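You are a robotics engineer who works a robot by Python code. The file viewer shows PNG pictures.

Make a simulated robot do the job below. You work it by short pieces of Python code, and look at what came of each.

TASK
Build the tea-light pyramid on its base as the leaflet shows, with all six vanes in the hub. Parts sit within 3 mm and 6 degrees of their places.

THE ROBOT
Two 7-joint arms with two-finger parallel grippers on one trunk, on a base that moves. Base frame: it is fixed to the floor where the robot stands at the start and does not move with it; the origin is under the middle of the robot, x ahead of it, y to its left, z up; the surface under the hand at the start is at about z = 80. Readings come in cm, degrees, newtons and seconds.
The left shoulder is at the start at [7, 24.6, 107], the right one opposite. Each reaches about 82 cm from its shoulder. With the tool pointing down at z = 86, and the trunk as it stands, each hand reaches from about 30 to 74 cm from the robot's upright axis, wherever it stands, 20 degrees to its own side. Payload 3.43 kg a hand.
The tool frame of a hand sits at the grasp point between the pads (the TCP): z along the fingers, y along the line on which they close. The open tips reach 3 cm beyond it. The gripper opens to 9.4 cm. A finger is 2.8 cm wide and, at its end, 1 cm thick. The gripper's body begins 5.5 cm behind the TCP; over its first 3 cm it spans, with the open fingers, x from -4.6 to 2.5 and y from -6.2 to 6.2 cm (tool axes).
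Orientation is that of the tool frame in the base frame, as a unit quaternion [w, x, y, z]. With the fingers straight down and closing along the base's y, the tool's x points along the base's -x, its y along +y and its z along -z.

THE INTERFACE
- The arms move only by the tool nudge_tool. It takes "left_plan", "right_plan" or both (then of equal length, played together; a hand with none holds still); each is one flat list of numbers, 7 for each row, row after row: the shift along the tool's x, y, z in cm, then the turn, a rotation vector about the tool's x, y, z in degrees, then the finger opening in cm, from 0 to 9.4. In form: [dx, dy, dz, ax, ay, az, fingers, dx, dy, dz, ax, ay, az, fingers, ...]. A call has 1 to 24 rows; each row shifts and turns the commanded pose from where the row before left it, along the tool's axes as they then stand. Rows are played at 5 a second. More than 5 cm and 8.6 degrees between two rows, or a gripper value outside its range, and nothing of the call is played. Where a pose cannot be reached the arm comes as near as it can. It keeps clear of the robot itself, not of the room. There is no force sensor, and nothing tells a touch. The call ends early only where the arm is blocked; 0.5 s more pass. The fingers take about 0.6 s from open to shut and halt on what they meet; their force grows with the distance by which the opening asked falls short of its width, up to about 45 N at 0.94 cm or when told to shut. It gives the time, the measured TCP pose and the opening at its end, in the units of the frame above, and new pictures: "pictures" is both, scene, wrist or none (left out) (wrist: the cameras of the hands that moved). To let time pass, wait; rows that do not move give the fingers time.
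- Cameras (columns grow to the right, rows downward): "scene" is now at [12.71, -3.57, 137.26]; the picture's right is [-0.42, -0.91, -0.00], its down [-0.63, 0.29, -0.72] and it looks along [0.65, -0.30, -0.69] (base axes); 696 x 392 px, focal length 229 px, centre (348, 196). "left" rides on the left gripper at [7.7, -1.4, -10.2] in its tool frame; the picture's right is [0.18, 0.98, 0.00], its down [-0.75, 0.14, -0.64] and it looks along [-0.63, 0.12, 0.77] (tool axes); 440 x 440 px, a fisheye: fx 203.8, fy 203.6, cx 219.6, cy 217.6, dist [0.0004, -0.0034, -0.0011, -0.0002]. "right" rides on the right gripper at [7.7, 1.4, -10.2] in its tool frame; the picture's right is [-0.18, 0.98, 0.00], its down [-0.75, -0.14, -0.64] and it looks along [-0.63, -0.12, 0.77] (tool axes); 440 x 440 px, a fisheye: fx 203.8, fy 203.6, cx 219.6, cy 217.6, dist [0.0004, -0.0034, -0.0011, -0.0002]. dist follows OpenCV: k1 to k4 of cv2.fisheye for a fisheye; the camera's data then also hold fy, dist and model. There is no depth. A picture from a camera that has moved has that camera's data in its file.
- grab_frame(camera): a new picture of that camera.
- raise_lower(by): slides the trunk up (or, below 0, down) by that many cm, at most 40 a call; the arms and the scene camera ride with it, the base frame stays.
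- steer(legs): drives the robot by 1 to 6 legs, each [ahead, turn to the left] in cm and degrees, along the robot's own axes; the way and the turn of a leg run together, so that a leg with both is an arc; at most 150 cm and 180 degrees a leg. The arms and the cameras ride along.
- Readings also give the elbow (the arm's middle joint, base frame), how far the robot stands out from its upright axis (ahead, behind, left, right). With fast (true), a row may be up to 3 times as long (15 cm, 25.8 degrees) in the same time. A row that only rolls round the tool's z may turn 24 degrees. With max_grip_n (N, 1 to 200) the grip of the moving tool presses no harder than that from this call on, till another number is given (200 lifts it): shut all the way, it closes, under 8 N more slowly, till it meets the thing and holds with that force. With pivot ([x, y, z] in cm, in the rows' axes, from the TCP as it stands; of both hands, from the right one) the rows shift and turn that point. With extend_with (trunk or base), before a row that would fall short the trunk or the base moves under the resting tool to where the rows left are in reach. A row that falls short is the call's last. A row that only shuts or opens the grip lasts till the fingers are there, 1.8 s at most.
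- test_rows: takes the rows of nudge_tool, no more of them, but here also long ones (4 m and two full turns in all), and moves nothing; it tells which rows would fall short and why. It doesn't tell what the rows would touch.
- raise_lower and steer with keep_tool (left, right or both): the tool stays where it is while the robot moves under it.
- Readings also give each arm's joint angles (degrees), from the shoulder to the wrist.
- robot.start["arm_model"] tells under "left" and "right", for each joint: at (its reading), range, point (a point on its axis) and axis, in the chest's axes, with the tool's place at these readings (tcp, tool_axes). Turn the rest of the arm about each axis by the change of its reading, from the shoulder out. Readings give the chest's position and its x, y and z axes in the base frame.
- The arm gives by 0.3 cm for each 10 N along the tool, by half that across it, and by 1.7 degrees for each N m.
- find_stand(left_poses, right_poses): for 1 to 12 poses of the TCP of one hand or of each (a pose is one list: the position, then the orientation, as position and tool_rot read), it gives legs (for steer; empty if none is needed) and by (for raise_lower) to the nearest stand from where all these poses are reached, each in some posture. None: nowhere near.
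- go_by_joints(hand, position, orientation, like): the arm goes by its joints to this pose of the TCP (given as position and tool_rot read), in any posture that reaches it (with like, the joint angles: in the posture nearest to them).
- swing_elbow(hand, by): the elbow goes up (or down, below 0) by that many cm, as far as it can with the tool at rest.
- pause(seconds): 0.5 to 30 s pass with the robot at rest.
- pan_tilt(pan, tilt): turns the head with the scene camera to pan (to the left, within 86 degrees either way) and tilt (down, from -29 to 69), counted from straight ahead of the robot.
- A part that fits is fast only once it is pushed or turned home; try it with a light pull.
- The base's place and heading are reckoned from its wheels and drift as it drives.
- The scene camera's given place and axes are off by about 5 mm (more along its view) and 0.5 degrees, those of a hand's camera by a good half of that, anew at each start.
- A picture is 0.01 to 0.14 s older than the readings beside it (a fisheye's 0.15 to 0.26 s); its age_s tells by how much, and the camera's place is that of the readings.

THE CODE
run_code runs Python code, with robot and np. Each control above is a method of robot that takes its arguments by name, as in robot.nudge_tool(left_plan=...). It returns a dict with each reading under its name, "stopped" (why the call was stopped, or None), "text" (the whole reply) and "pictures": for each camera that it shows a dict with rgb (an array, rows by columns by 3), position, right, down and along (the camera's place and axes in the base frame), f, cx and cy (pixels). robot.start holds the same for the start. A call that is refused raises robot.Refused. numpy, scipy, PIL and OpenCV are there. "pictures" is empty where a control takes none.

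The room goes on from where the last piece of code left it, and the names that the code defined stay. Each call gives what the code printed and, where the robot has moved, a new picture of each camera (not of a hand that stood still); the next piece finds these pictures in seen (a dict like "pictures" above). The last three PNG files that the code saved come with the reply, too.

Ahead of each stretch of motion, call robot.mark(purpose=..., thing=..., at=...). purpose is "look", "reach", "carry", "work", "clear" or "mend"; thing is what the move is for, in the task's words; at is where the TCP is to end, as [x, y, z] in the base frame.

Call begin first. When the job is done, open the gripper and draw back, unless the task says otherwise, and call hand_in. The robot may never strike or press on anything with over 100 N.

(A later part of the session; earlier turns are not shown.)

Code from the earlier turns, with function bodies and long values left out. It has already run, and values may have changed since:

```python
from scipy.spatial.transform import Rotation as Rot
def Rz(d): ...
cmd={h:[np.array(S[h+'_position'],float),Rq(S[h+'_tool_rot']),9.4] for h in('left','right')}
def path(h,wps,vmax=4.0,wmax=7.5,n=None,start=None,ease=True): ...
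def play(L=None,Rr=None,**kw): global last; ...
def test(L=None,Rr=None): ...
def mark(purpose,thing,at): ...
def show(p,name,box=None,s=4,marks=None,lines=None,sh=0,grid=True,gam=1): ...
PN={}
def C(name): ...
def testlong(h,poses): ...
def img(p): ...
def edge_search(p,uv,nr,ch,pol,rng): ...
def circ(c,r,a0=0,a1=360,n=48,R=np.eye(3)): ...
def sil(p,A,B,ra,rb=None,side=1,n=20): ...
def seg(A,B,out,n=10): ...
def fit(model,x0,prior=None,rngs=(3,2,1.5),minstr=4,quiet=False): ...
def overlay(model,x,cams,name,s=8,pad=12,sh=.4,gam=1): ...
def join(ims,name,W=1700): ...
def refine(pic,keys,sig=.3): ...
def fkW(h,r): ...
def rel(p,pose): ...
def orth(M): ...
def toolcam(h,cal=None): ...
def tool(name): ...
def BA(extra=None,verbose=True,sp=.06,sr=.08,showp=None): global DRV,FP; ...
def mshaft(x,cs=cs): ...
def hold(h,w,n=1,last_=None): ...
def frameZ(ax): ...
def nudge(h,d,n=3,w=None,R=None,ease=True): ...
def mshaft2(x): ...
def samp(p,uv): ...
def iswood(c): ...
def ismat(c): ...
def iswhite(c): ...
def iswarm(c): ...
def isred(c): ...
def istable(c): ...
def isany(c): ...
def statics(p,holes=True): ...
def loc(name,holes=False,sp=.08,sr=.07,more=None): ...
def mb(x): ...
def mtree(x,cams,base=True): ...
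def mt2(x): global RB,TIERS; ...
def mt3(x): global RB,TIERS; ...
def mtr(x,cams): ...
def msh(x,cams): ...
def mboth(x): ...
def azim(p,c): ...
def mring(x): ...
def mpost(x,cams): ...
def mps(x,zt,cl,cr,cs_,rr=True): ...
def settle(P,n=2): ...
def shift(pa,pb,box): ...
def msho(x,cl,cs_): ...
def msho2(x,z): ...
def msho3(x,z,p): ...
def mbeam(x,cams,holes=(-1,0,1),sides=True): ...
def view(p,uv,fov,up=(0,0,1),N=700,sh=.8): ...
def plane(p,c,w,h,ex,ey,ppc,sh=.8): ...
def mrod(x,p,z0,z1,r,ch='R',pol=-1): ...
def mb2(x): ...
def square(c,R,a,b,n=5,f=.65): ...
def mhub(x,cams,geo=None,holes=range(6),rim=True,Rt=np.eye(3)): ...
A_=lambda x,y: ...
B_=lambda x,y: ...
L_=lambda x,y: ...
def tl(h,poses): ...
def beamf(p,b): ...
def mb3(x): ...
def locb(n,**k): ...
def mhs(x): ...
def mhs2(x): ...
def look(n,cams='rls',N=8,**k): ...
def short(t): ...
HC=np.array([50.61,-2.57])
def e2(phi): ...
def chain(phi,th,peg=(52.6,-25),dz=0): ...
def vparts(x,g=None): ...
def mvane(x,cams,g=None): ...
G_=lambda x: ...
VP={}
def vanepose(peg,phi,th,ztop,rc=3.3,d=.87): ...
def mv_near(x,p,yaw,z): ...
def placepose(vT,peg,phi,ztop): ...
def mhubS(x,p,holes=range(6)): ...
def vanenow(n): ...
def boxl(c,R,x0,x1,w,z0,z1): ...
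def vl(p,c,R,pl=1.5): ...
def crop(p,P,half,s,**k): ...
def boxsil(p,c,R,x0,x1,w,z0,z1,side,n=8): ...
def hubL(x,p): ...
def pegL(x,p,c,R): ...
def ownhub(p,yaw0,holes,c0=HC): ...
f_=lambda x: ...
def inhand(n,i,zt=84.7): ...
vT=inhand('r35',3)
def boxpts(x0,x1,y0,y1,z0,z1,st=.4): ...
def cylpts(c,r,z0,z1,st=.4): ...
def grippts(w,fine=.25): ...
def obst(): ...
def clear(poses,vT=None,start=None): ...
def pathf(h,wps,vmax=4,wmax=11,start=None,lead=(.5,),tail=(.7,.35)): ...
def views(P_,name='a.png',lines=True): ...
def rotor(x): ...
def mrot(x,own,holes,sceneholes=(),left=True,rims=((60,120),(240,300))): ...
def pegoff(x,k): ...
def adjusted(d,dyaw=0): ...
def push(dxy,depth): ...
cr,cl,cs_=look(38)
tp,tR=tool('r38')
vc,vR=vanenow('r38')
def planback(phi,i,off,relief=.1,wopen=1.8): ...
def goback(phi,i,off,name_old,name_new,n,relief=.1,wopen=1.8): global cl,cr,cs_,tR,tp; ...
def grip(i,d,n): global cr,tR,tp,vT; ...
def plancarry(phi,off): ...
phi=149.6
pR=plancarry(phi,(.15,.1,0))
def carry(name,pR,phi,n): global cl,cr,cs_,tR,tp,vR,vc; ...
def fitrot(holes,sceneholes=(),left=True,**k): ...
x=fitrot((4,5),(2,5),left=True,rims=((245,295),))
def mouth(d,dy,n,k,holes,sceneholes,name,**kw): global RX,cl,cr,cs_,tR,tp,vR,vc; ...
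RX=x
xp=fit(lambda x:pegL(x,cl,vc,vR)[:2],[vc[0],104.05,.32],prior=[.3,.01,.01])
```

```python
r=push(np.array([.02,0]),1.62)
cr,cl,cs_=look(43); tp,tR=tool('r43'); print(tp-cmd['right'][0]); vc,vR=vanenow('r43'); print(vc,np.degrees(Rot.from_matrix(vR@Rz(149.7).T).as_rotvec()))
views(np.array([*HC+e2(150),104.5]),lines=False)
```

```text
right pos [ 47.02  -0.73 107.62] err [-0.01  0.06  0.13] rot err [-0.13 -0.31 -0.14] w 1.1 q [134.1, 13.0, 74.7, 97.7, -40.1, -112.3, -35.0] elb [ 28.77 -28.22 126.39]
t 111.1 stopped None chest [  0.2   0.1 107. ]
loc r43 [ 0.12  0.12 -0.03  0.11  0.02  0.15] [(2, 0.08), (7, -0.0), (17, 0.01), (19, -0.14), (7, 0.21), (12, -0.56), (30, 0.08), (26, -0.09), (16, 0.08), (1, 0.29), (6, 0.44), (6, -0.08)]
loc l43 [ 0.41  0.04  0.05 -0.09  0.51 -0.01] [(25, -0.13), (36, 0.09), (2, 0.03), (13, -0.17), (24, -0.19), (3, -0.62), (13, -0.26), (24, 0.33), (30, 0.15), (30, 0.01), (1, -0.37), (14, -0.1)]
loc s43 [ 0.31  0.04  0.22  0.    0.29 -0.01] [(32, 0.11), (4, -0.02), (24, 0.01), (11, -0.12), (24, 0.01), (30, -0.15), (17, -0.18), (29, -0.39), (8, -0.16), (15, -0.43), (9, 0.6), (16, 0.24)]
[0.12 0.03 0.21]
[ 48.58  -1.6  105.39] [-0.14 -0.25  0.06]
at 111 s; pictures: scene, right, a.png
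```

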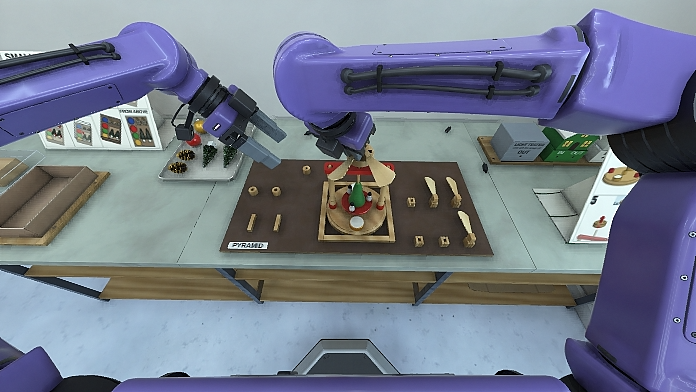

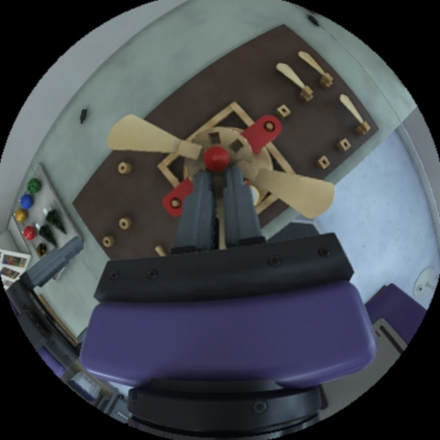

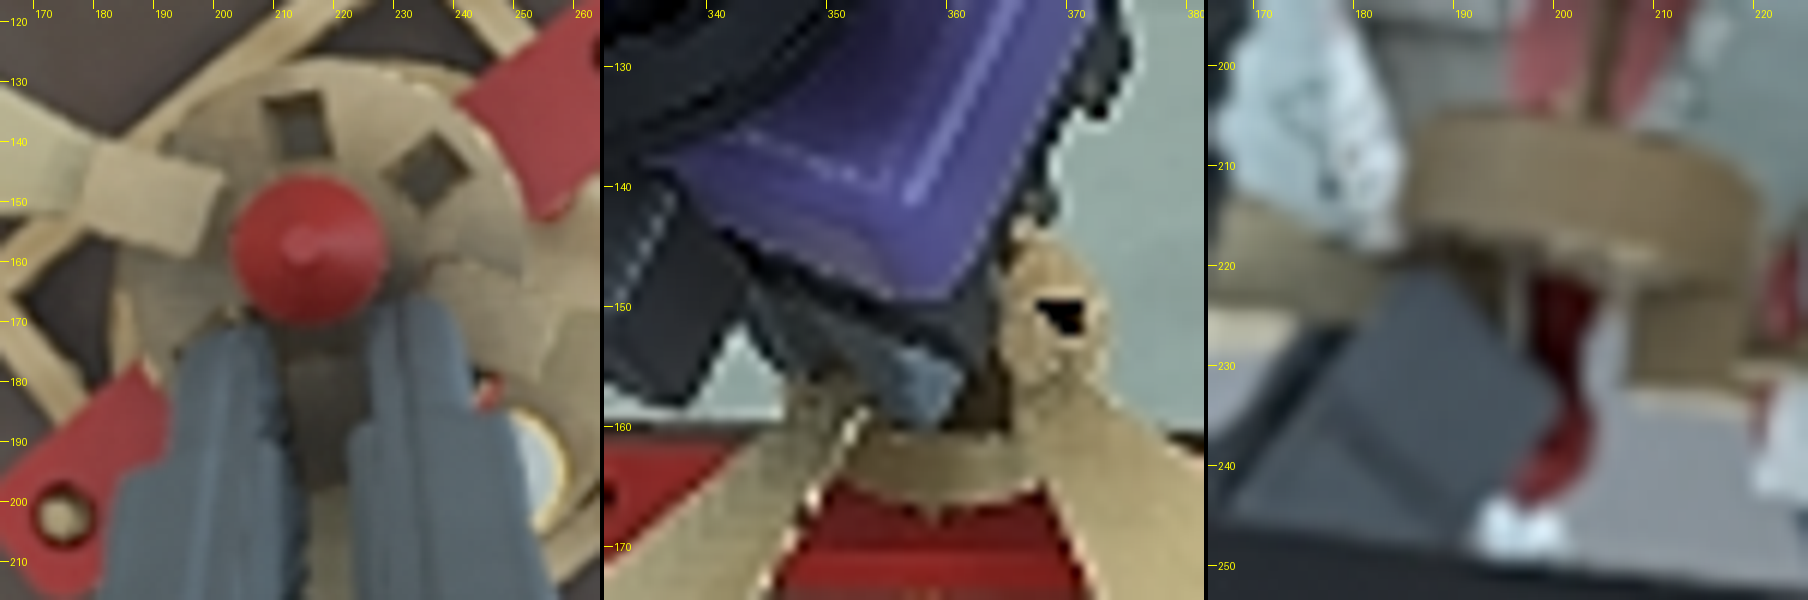

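```python
P_=np.array([*HC+e2(150)*1.5,104.3])
join([crop(cl,P_,28,16,sh=.5,gam=.6),crop(cr,P_,45,10,sh=.5,gam=.6)],'a.png',W=1850)
print(RX, vT)
```

```text
[ 50.52  -2.57  29.85   0.08  -0.1  103.82   0.87   2.91] (array([ 0.27, -0.  ,  2.82]), array([[-0.86,  0.  ,  0.5 ],
       [-0.  ,  1.  , -0.  ],
       [-0.5 , -0.  , -0.86]]))
at 111 s; pictures: a.png
```

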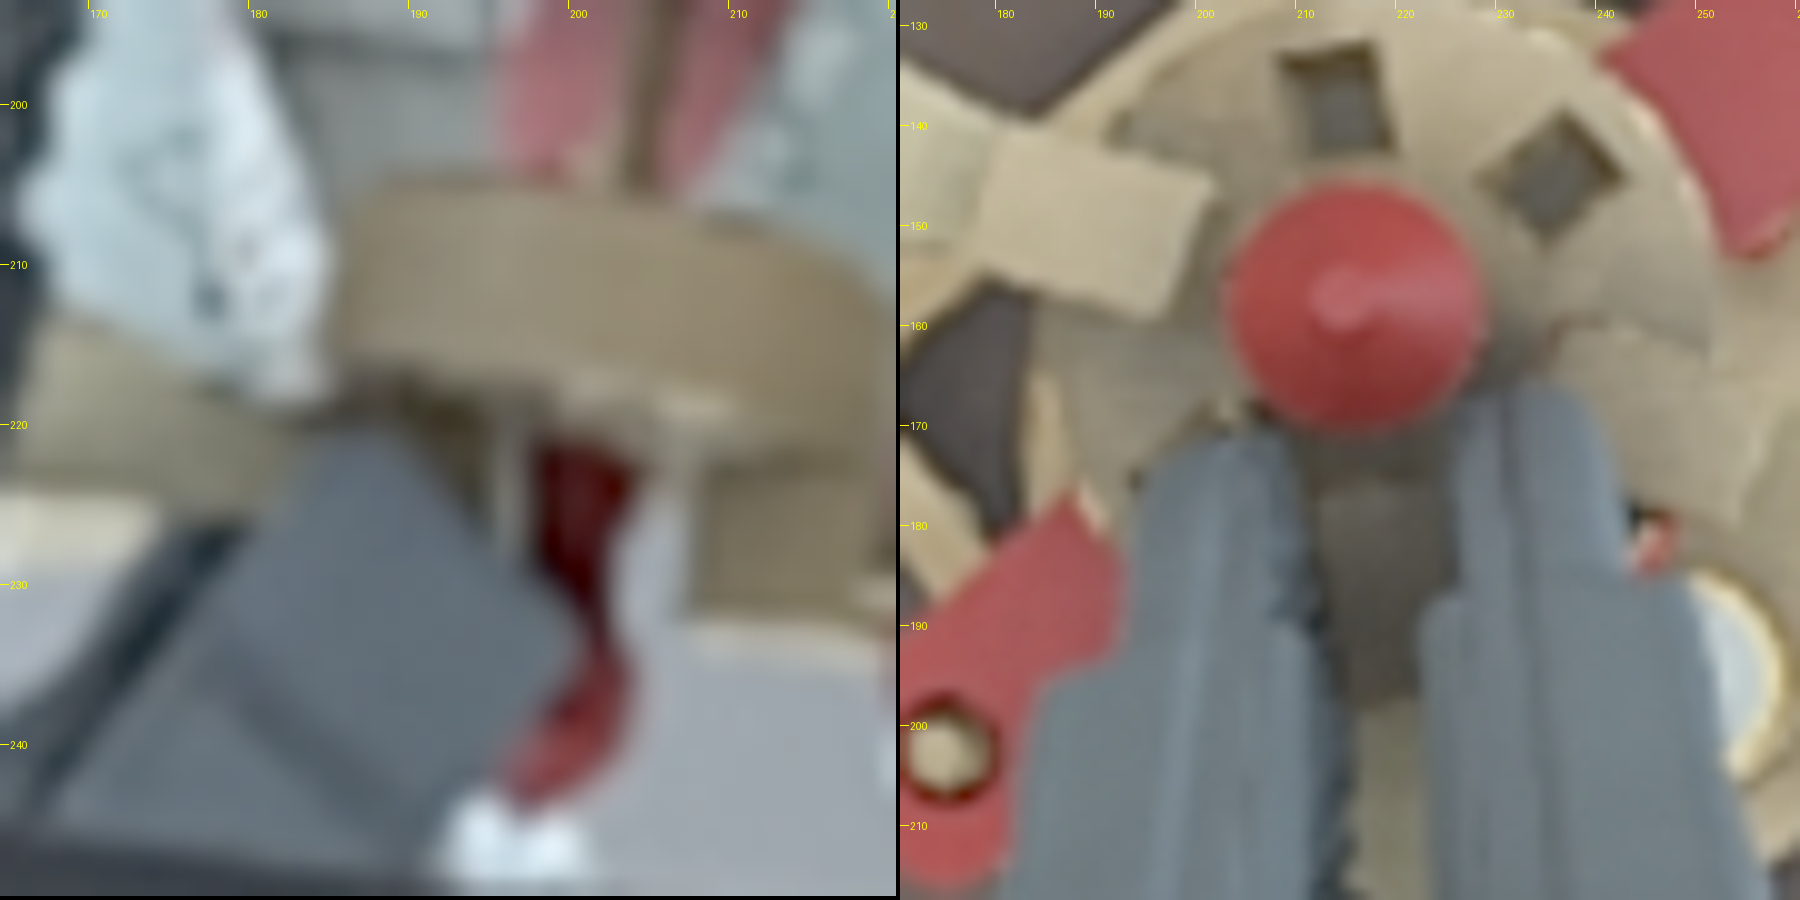

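```python
DONE=[30,210,150]; LEFT=[4,5]
p1,R0,g,wr=planback(149.7,2,(.2,.12,0),.15,1.6)
pR=pathf('right',wr,wmax=13,start=[p1,R0,1.6],lead=(.35,.65)); print(len(pR)); clear(pR,start=[p1,R0,1.6]); test(Rr=pR); print(g,VP)
```

```text
16
hand [0.3, 1.7, 2.4, 4.1, 4.5, 5.8, 7.4, 7.6, 8.4, 10.5, 12.4, 13.8, 12.9, 9.7, 7.3, 6.1]
every row is in reach
[ 42.05 -31.57  87.09] {0: array([ 40.57, -18.38,  84.73,  -0.55]), 1: array([ 40.53, -24.91,  84.66,  -0.24]), 2: array([ 40.57, -31.45,  84.68,  -0.16]), 3: array([ 53.03, -18.45,  84.76,  -0.61]), 4: array([ 53.1 , -24.97,  84.61,  -0.34]), 5: array([ 53.05, -31.46,  84.61,  -0.44])}
at 111 s; pictures: scene
```

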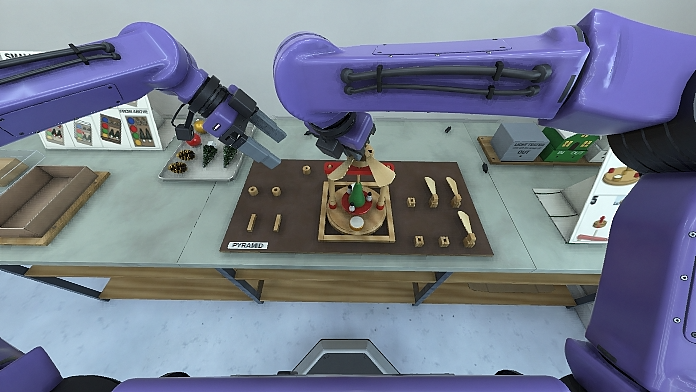

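```python
want=goback(149.7,2,(.2,.12,0),'third vane','fourth vane',44,relief=.15,wopen=1.6)
```

```text
right pos [ 46.99  -0.72 107.57] err [-0.04  0.07 -0.07] rot err [-0.28 -0.4  -0.05] w 1.62 q [134.2, 12.9, 74.6, 97.8, -40.1, -112.3, -34.9] elb [ 28.77 -28.22 126.39]
t 111.8 stopped None chest [  0.21   0.08 106.99]
right pos [ 42.18 -31.61  86.94] err [ 0.13 -0.04 -0.15] rot err [-0.22  0.04  0.15] w 2.33 q [140.1, 27.6, 8.2, 100.0, -2.8, -89.8, 39.3] elb [ 26.69 -37.13 125.24]
t 115.6 stopped None chest [  0.24   0.06 107.02]
loc r44 [ 0.14 -0.02 -0.1  -0.02 -0.02  0.08] [(7, 0.18), (7, 0.01), (13, -0.33), (5, 0.05), (1, -0.56)]
loc l44 [ 0.1   0.01 -0.03 -0.04 -0.08  0.01] [(27, -0.09), (36, 0.11), (2, -0.0), (13, -0.08), (24, -0.09), (3, -0.42), (11, -0.32), (24, -0.0), (30, 0.21), (30, 0.26), (4, 0.44), (15, 0.16)]
loc s44 [ 0.07  0.04 -0.02  0.    0.02 -0.01] [(34, 0.14), (3, 0.25), (24, 0.07), (10, -0.12), (24, 0.06), (12, -0.07), (15, -0.26), (30, -0.26), (8, -0.22), (13, -0.06), (9, 0.65), (16, 0.43)]
[ 0.2   0.12 -0.25]
fit [40.569, -31.519] sd [0.013, 0.011] med res [0.27, 0.32, 0.43, 0.22]
want [ 0.02 -0.07  0.25]
at 116 s; pictures: scene, right, b.png, a.png
```

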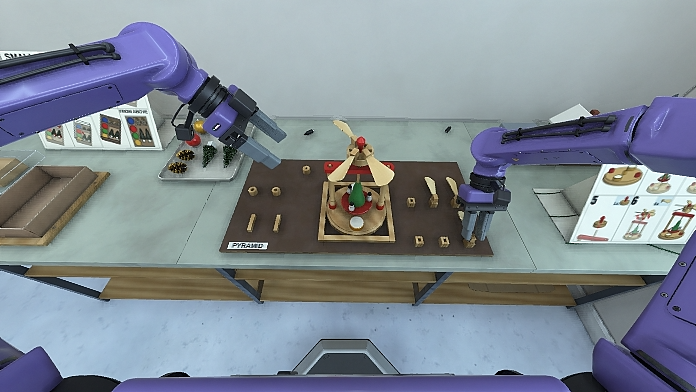

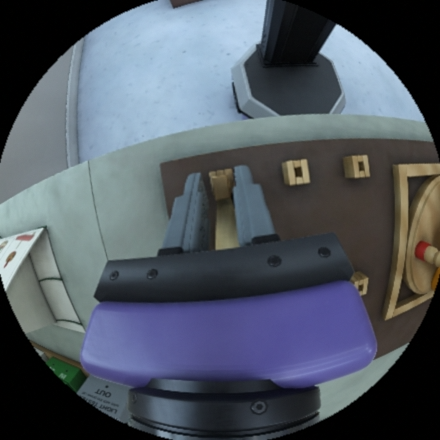

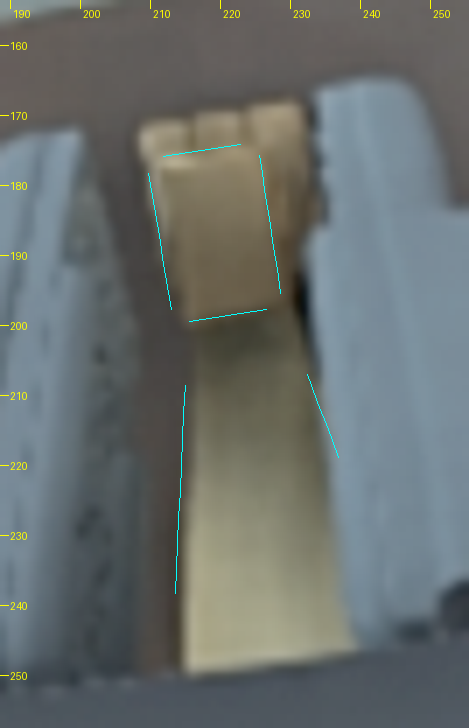

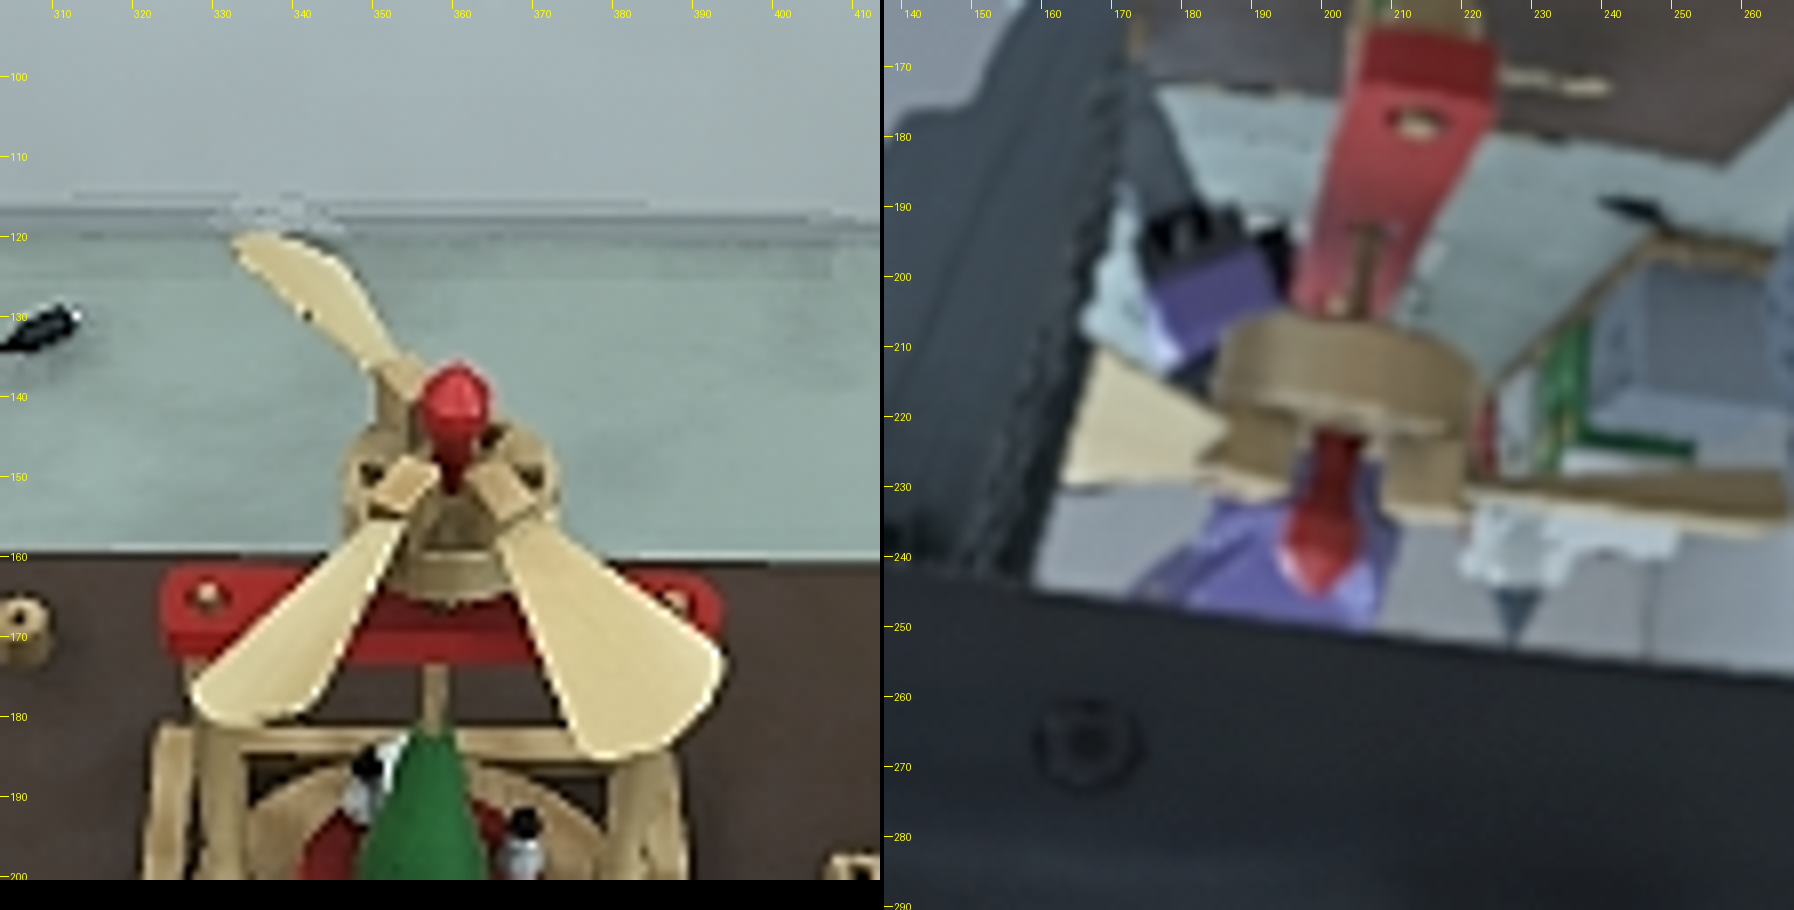

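```python
grip(2,[.02,-.07,.25],45)
pR=plancarry(-30.2,(.25,.1,0))
```

```text
right pos [ 42.21 -31.61  87.31] err [ 0.14  0.03 -0.03] rot err [0.09 0.23 0.05] w 1.09 q [140.5, 28.7, 8.8, 99.9, -3.1, -90.9, 40.0] elb [ 26.42 -37.64 124.74]
t 117.1 stopped None chest [  0.24   0.06 107.01]
loc r45 [-0.02  0.09 -0.07  0.    0.02  0.01] [(9, -0.01), (6, -0.11), (1, -0.79)]
[-0.13  0.15  0.03]
fit [0.036] sd [0.029] med res [0.78]
pad corner in vane frame [ 0.97  0.   -0.59] tip edge crosses top at r=1.96
14
hand [7.1, 9.5, 12.2, 13.8, 14.8, 14.5, 12.3, 10.4, 9.2, 7.7, 4.6, 3.3, 2.3, 0.8]
vane [3.1, 3.8, 6.4, 9.5, 12.4, 14.8, 12.6, 9.8, 7.7, 6.9, 4.1, 1.7, 1.0, 0.6]
every row is in reach
at 117 s; pictures: scene, right, b.png
```

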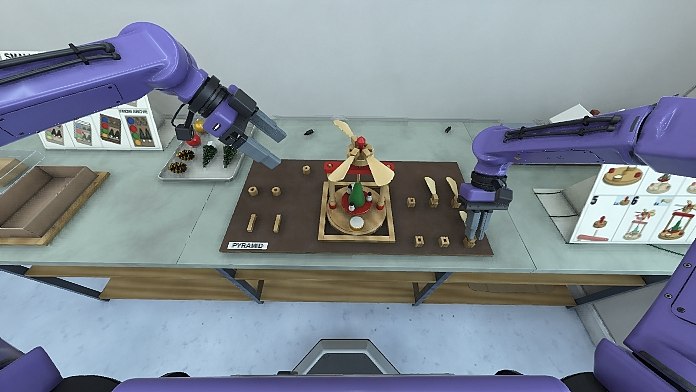

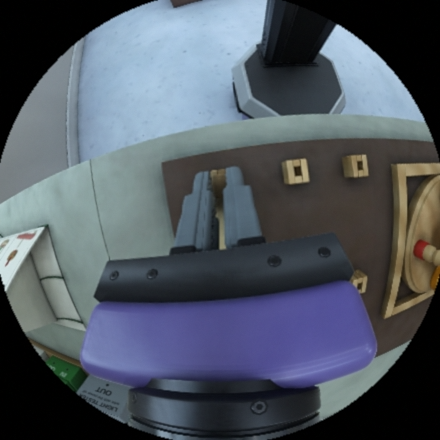

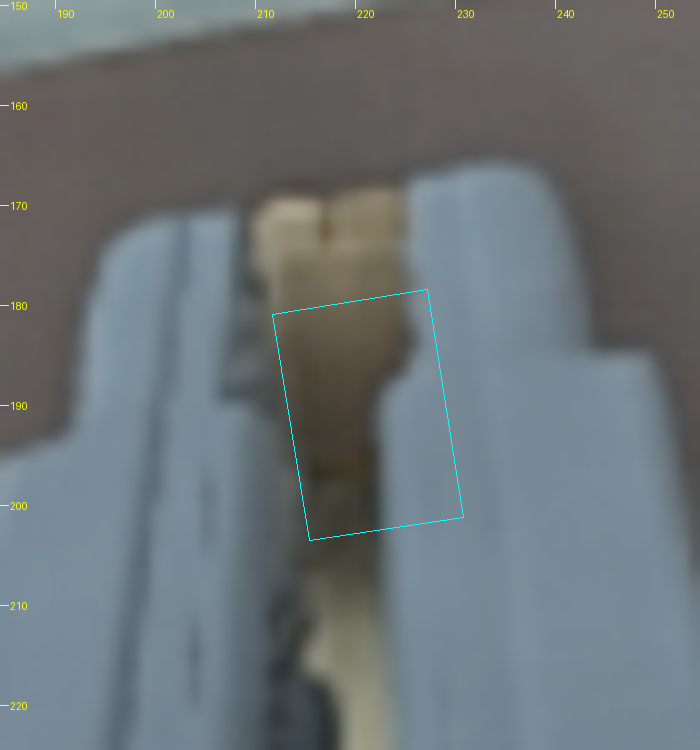

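```python
print(PN['r44'],PN['r45'],{k:PN[k].round(2).tolist() for k in PN if k[0]=='r' and int(''.join(ch for ch in k if ch.isdigit()) or 0)>=30})
PN['r45']=PN['r44'].copy(); tp,tR=tool('r45'); print(tp-cmd['right'][0])
vT=inhand('r45',2); c=vT[1].T@(np.array([-1.33,0,3])-vT[0]); print('pad corner in vane frame',c,'tip edge crosses top at r=%.2f'%(2+c[0]+c[2]*1.732), vT[0])
p=C('r45'); vc,vR=vanenow('r45'); print(vc)
join([show(C('r44'),None,(185,150,255,225),10,sh=.5,gam=.7),show(p,None,(185,150,255,225),10,sh=.5,gam=.7,lines=vl(p,vc,vR)[1:2])],'a.png')
```

```text
[ 0.14 -0.02 -0.1  -0.02 -0.02  0.08] [-0.02  0.09 -0.07  0.    0.02  0.01] {'r30': [0.08, 0.0, 0.03, 0.17, 0.06, -0.03], 'r31': [-0.0, -0.12, 0.12, -0.01, -0.02, -0.02], 'r32': [0.09, 0.03, 0.23, -0.03, -0.03, -0.05], 'r33': [0.08, -0.02, 0.02, -0.09, 0.17, -0.01], 'r34': [0.22, 0.07, 0.05, 0.1, 0.19, 0.04], 'r35': [0.17, 0.02, 0.04, 0.1, 0.13, 0.05], 'r36': [0.17, -0.02, 0.08, 0.07, -0.04, 0.04], 'r37': [0.13, 0.01, -0.14, 0.14, 0.06, -0.0], 'r38': [0.26, 0.0, -0.05, 0.07, 0.01, 0.02], 'r39': [0.28, 0.16, 0.08, 0.03, 0.11, -0.01], 'r40': [0.21, 0.1, -0.12, 0.01, 0.07, 0.08], 'r41': [0.13, -0.06, -0.01, 0.08, -0.01, 0.0], 'r42': [0.12, 0.1, -0.09, -0.02, 0.04, 0.01], 'r43': [0.12, 0.12, -0.03, 0.11, 0.02, 0.15], 'r44': [0.14, -0.02, -0.1, -0.02, -0.02, 0.08], 'r45': [-0.02, 0.09, -0.07, 0.0, 0.02, 0.01]}
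[0.05 0.04 0.01]
fit [-0.147] sd [0.021] med res [0.3]
pad corner in vane frame [ 1.33  0.   -0.61] tip edge crosses top at r=2.27 [0.13 0.   3.14]
[ 40.43 -31.6   84.7 ]
at 117 s; pictures: b.png, a.png
```

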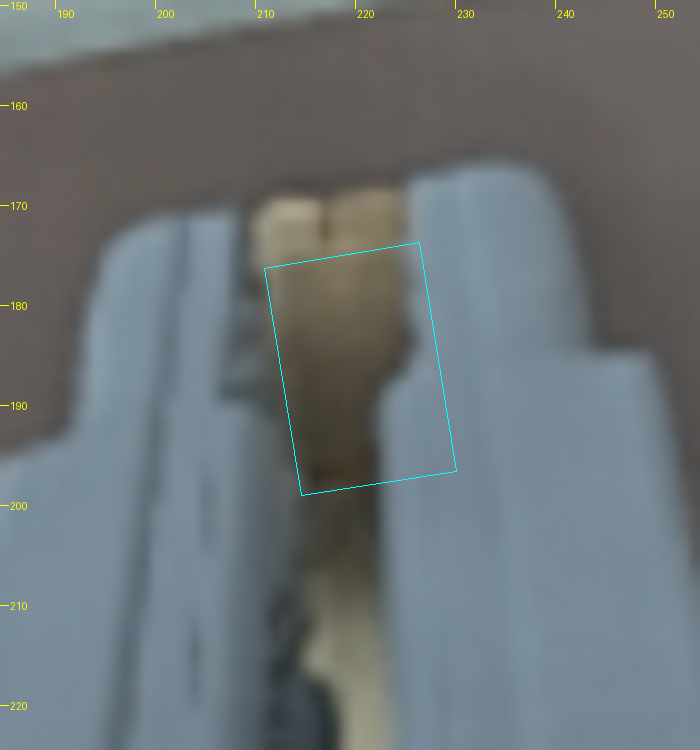

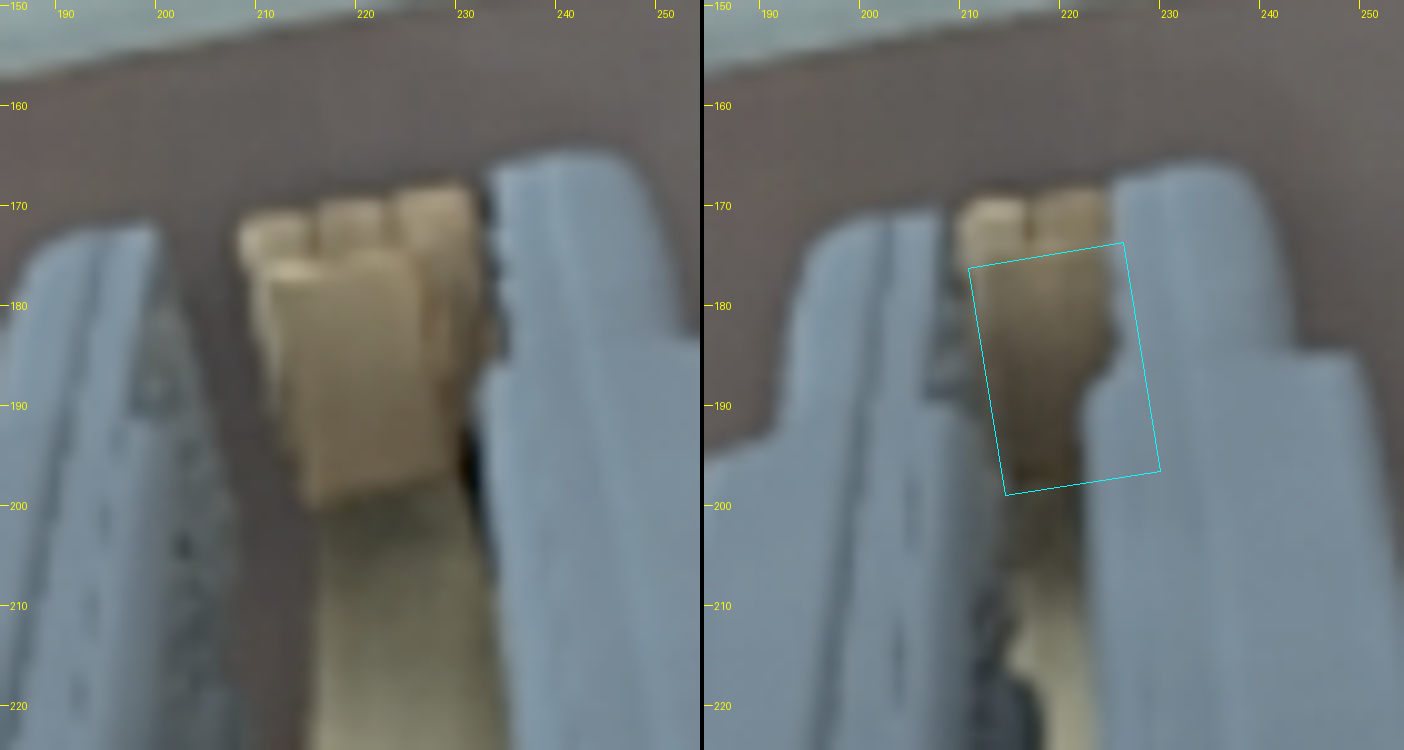

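```python
vT=inhand('r45',2,zt=84.76); c=vT[1].T@(np.array([-1.33,0,3])-vT[0]); print(c)
pR=plancarry(-30.2,(.22,.1,0))
carry('fourth vane',pR,-30.2,46)
```

```text
fit [-0.146] sd [0.022] med res [0.31]
[ 1.33  0.   -0.67]
14
hand [7.1, 9.5, 12.2, 13.7, 14.8, 14.5, 12.4, 10.5, 9.3, 7.8, 4.8, 3.5, 2.4, 0.9]
vane [3.5, 4.1, 6.6, 9.6, 12.5, 14.9, 12.6, 9.8, 7.7, 6.9, 4.1, 1.7, 1.0, 0.6]
every row is in reach
right pos [ 53.7   -4.64 109.87] err [ 0.05 -0.07 -0.22] rot err [-0.01 -0.21  0.35] w 1.08 q [133.8, -5.5, 21.3, 47.1, 62.8, -135.4, 103.5] elb [ 30.2  -20.13 124.52]
t 120.4 stopped None chest [  0.24   0.09 107.05]
loc r46 [0.25 0.04 0.06 0.05 0.25 0.1 ] [(13, 0.1), (15, 0.04), (7, -0.02), (6, -0.32), (17, 0.14), (19, -0.15), (10, 0.06), (13, -0.74), (30, -0.13), (5, 0.36), (14, 0.0), (10, 0.82), (16, 0.67)]
loc l46 [ 0.06 -0.06 -0.02 -0.02 -0.05  0.1 ] [(27, -0.24), (36, 0.07), (4, -0.21), (13, -0.14), (24, -0.09), (3, -0.57), (12, -0.34), (24, -0.01), (30, 0.18), (30, 0.21), (3, 0.34), (16, 0.12)]
loc s46 [ 0.09  0.05 -0.03 -0.    0.03 -0.02] [(35, 0.09), (3, 0.15), (24, 0.1), (11, -0.17), (24, 0.06), (30, -0.03), (15, -0.23), (29, -0.26), (8, -0.14), (13, -0.03), (9, 0.72), (16, 0.35)]
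[ 0.13  0.02 -0.13]
[ 52.31  -3.69 107.37] [0.1  0.12 0.23]
at 120 s; pictures: scene, right, b.png, a.png
```

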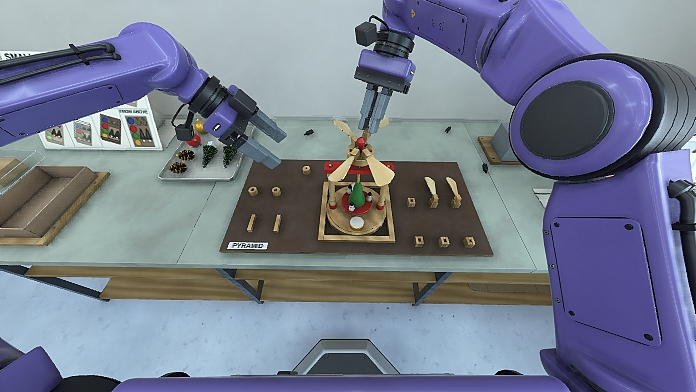

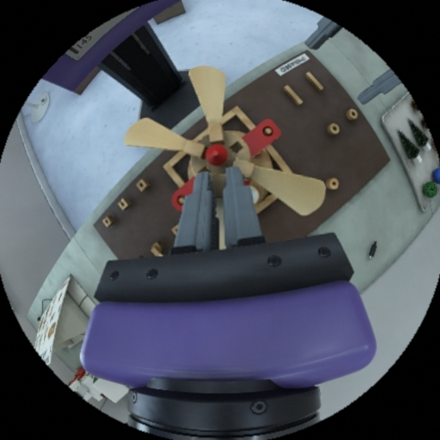

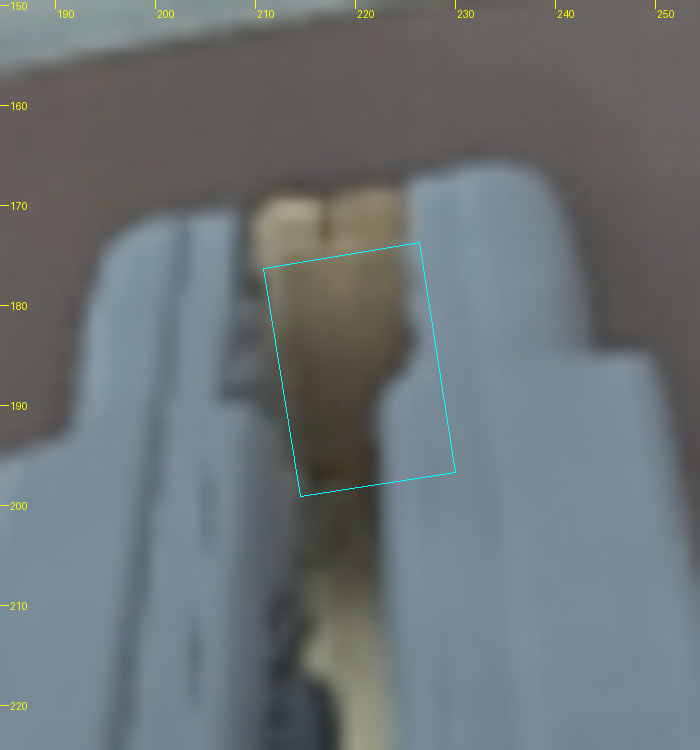

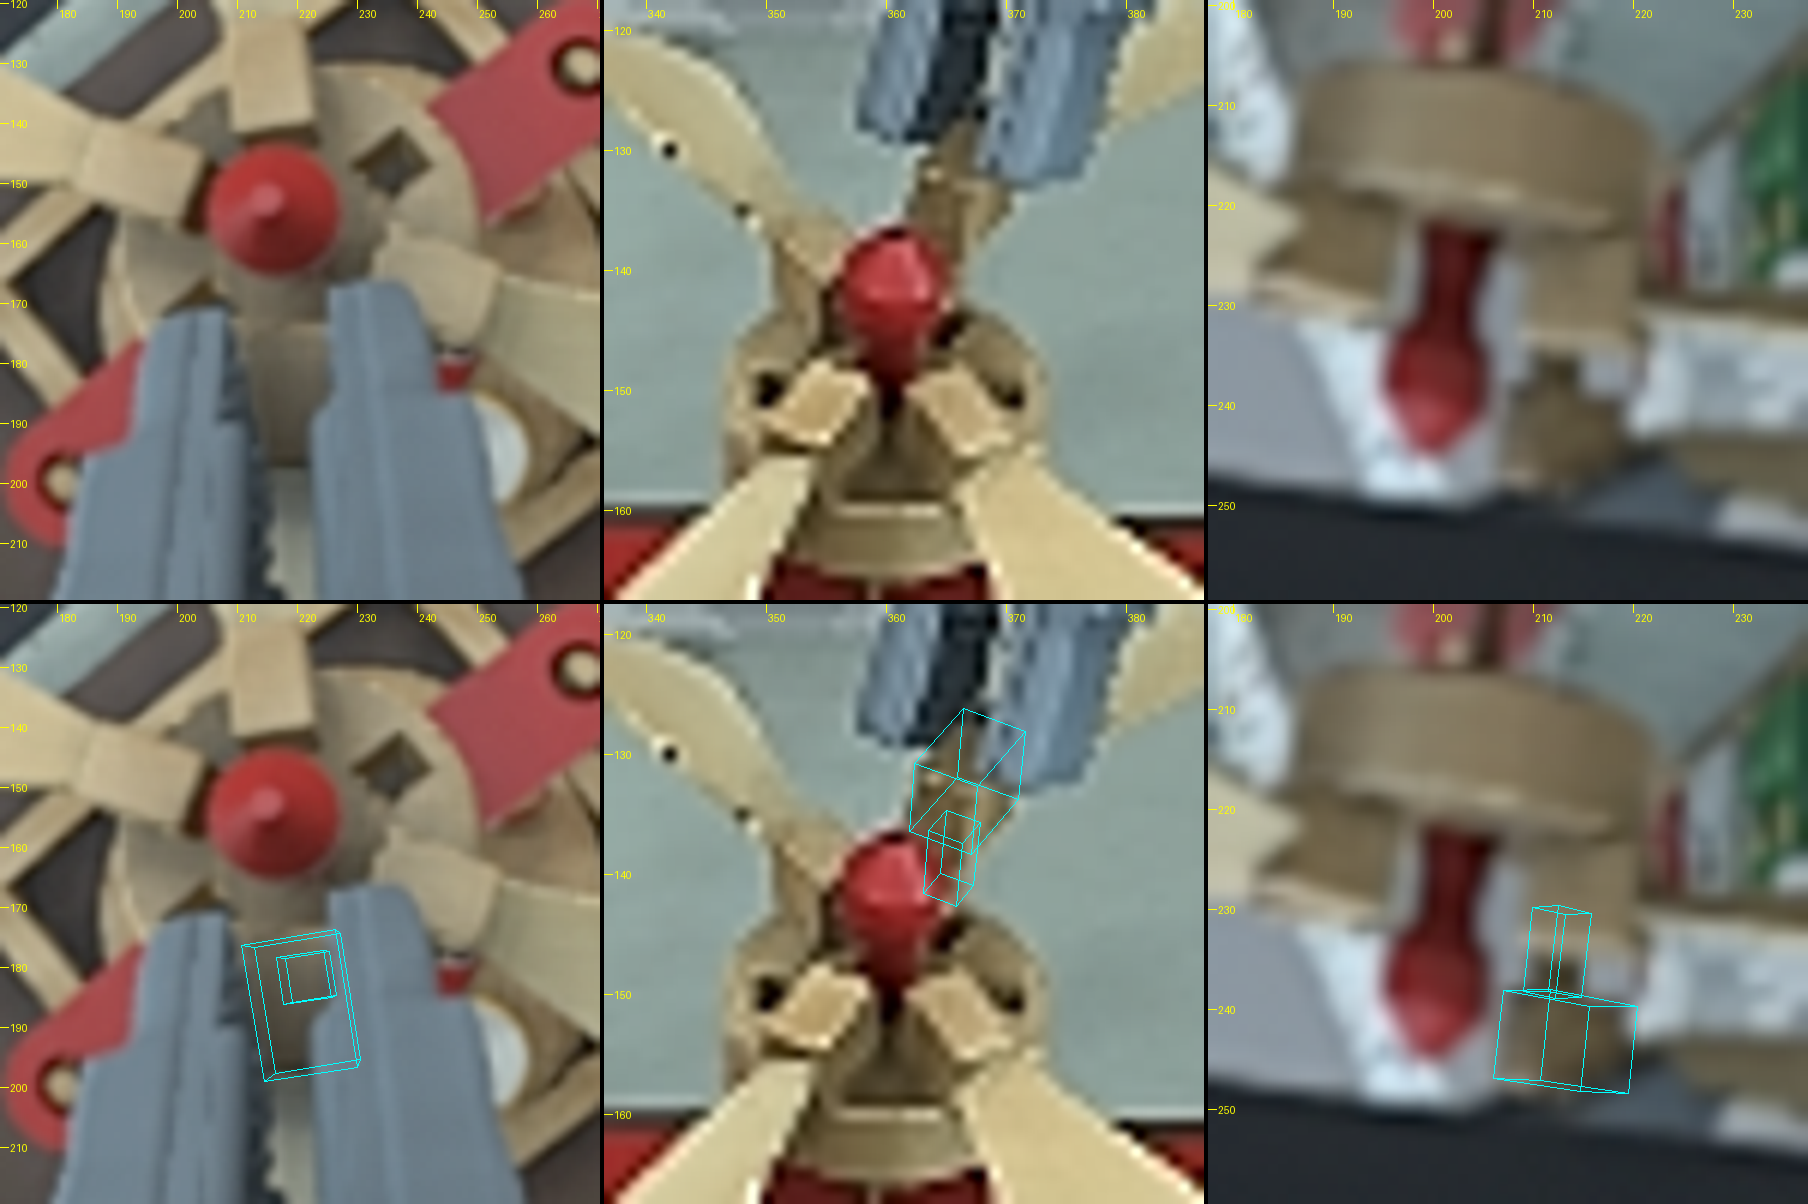

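```python
mrot0=mrot
def mrot(x,own,holes,sceneholes=(),left=True,rims=((60,120),(240,300)),blocks=()):
    out=mrot0(x,own,holes,sceneholes,left,rims); c,Rt_=rotor(x)
    for k in blocks:
        R=Rt_@Rz(x[2]+60*k); o=c+R@[2,0,1.4]
        for s in(1,-1): out.append((own,seg(o+R@[-.3,s*.58,0],o+R@[1.1,s*.58,0],R@[0,s,0],8),'R',-1))
    return out
x=fitrot([1],[1],left=True,rims=((65,120),(235,275)),blocks=(2,3)); d,dy=pegoff(x,5)
```

```text
fit [50.455, -2.595, 27.845, -0.464, -1.191, 103.831, 0.849, 2.908] sd [0.012, 0.008, 0.255, 0.248, 0.377, 0.012, 0.008, 0.009] med res [0.12, 0.54, 0.19, 0.18, 0.28, 0.06, 0.36, 0.1, 1.06, 0.2, 0.28, 0.35, 0.14]
hole [ 52.15  -3.66 103.88] tip [ 52.3   -3.69 104.65] move [-0.15  0.03 -0.78] turn -2.2
at 120 s; pictures: b.png
```

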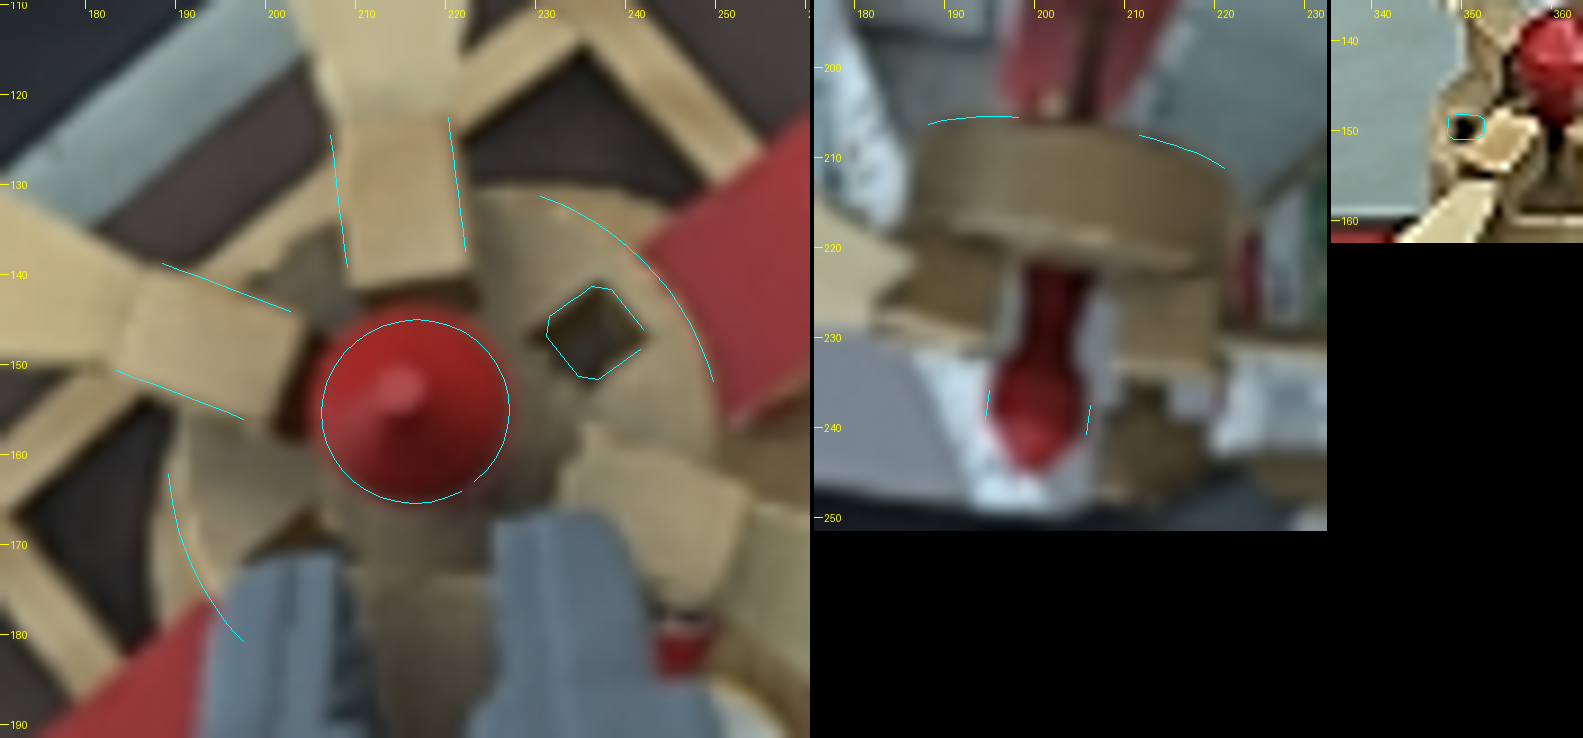

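```python
def mrot(x,own,holes,sceneholes=(),left=True,rims=((60,120),(240,300)),blocks=(),red=True):
    out=mrot0(x,own,holes,sceneholes,left,rims); c,Rt_=rotor(x)
    if red: out[len(holes)+len(sceneholes)]=(own,circ(c+Rt_@[0,0,2.5],x[6]+.04,n=36,R=Rt_),'red',-1)
    for k in blocks:
        R=Rt_@Rz(x[2]+60*k); o=c+R@[2,0,1.4]
        for s in(1,-1): out.append((own,seg(o+R@[-.3,s*.58,0],o+R@[1.1,s*.58,0],R@[0,s,0],8),'R',-1))
    return out
x=fitrot([1],[1],left=True,rims=((65,120),),blocks=(2,3)); d,dy=pegoff(x,5)
```

```text
fit [50.459, -2.598, 28.003, -0.605, -2.736, 103.826, 0.856, 2.91] sd [0.013, 0.01, 0.285, 0.29, 0.387, 0.013, 0.006, 0.012] med res [0.11, 0.5, 0.11, 0.18, 0.14, 0.64, 0.54, 0.7, 0.39, 0.53, 0.32, 0.16]
hole [ 52.15  -3.66 103.92] tip [ 52.3   -3.69 104.65] move [-0.15  0.03 -0.73] turn -2.0
at 120 s; pictures: b.png
```

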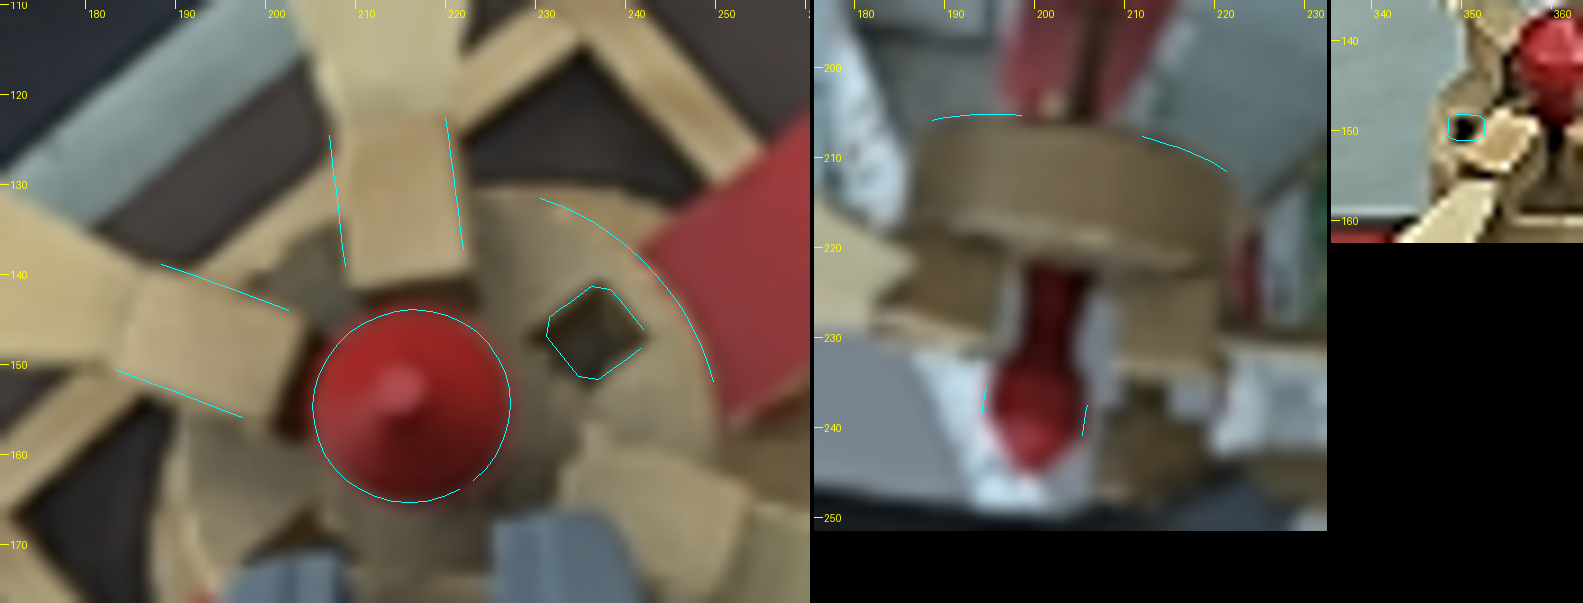

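```python
RX=x.copy(); RX[4]=-1.8
d,dy=mouth([-.15,.03,-.58],-1.8,47,5,[1],[1],'fourth vane',rims=((65,120),),blocks=(2,3))
```

```text
right pos [ 53.57  -4.62 109.29] err [ 0.11 -0.03 -0.22] rot err [ 0.03  0.05 -0.21] w 1.08 q [135.2, -5.3, 20.1, 50.3, 61.4, -131.1, 101.4] elb [ 29.85 -20.41 125.18]
t 121.3 stopped None chest [  0.25   0.08 107.05]
loc r47 [0.2  0.03 0.   0.03 0.13 0.06] [(14, 0.05), (14, 0.11), (7, -0.04), (6, -0.35), (17, 0.16), (20, -0.18), (8, 0.04), (13, -0.73), (30, -0.16), (5, 0.25), (14, -0.01), (10, 0.84), (16, 0.59)]
loc l47 [ 0.05 -0.05 -0.02 -0.02 -0.06  0.09] [(26, -0.16), (36, 0.09), (3, -0.04), (13, -0.1), (24, -0.12), (3, -0.5), (13, -0.29), (24, 0.0), (30, 0.18), (30, 0.2), (1, 0.41), (16, 0.13)]
loc s47 [ 0.08  0.05 -0.01 -0.    0.04 -0.01] [(34, 0.08), (4, -0.08), (24, 0.09), (10, -0.16), (24, 0.05), (30, -0.03), (15, -0.23), (29, -0.27), (8, -0.15), (13, -0.05), (9, 0.76), (16, 0.36)]
[ 0.17  0.01 -0.2 ]
fit [50.463, -2.619, 28.099, -0.783, -2.879, 103.826, 0.854, 2.913] sd [0.011, 0.012, 0.222, 0.307, 0.349, 0.013, 0.005, 0.013] med res [0.11, 0.55, 0.09, 0.16, 0.1, 0.65, 0.66, 0.61, 0.13, 0.9, 0.16, 0.27]
hole [ 52.16  -3.68 103.93] tip [ 52.2   -3.67 104.  ] move [-0.04 -0.01 -0.08] turn 0.1
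at 121 s; pictures: scene, right, b.png, a.png
```

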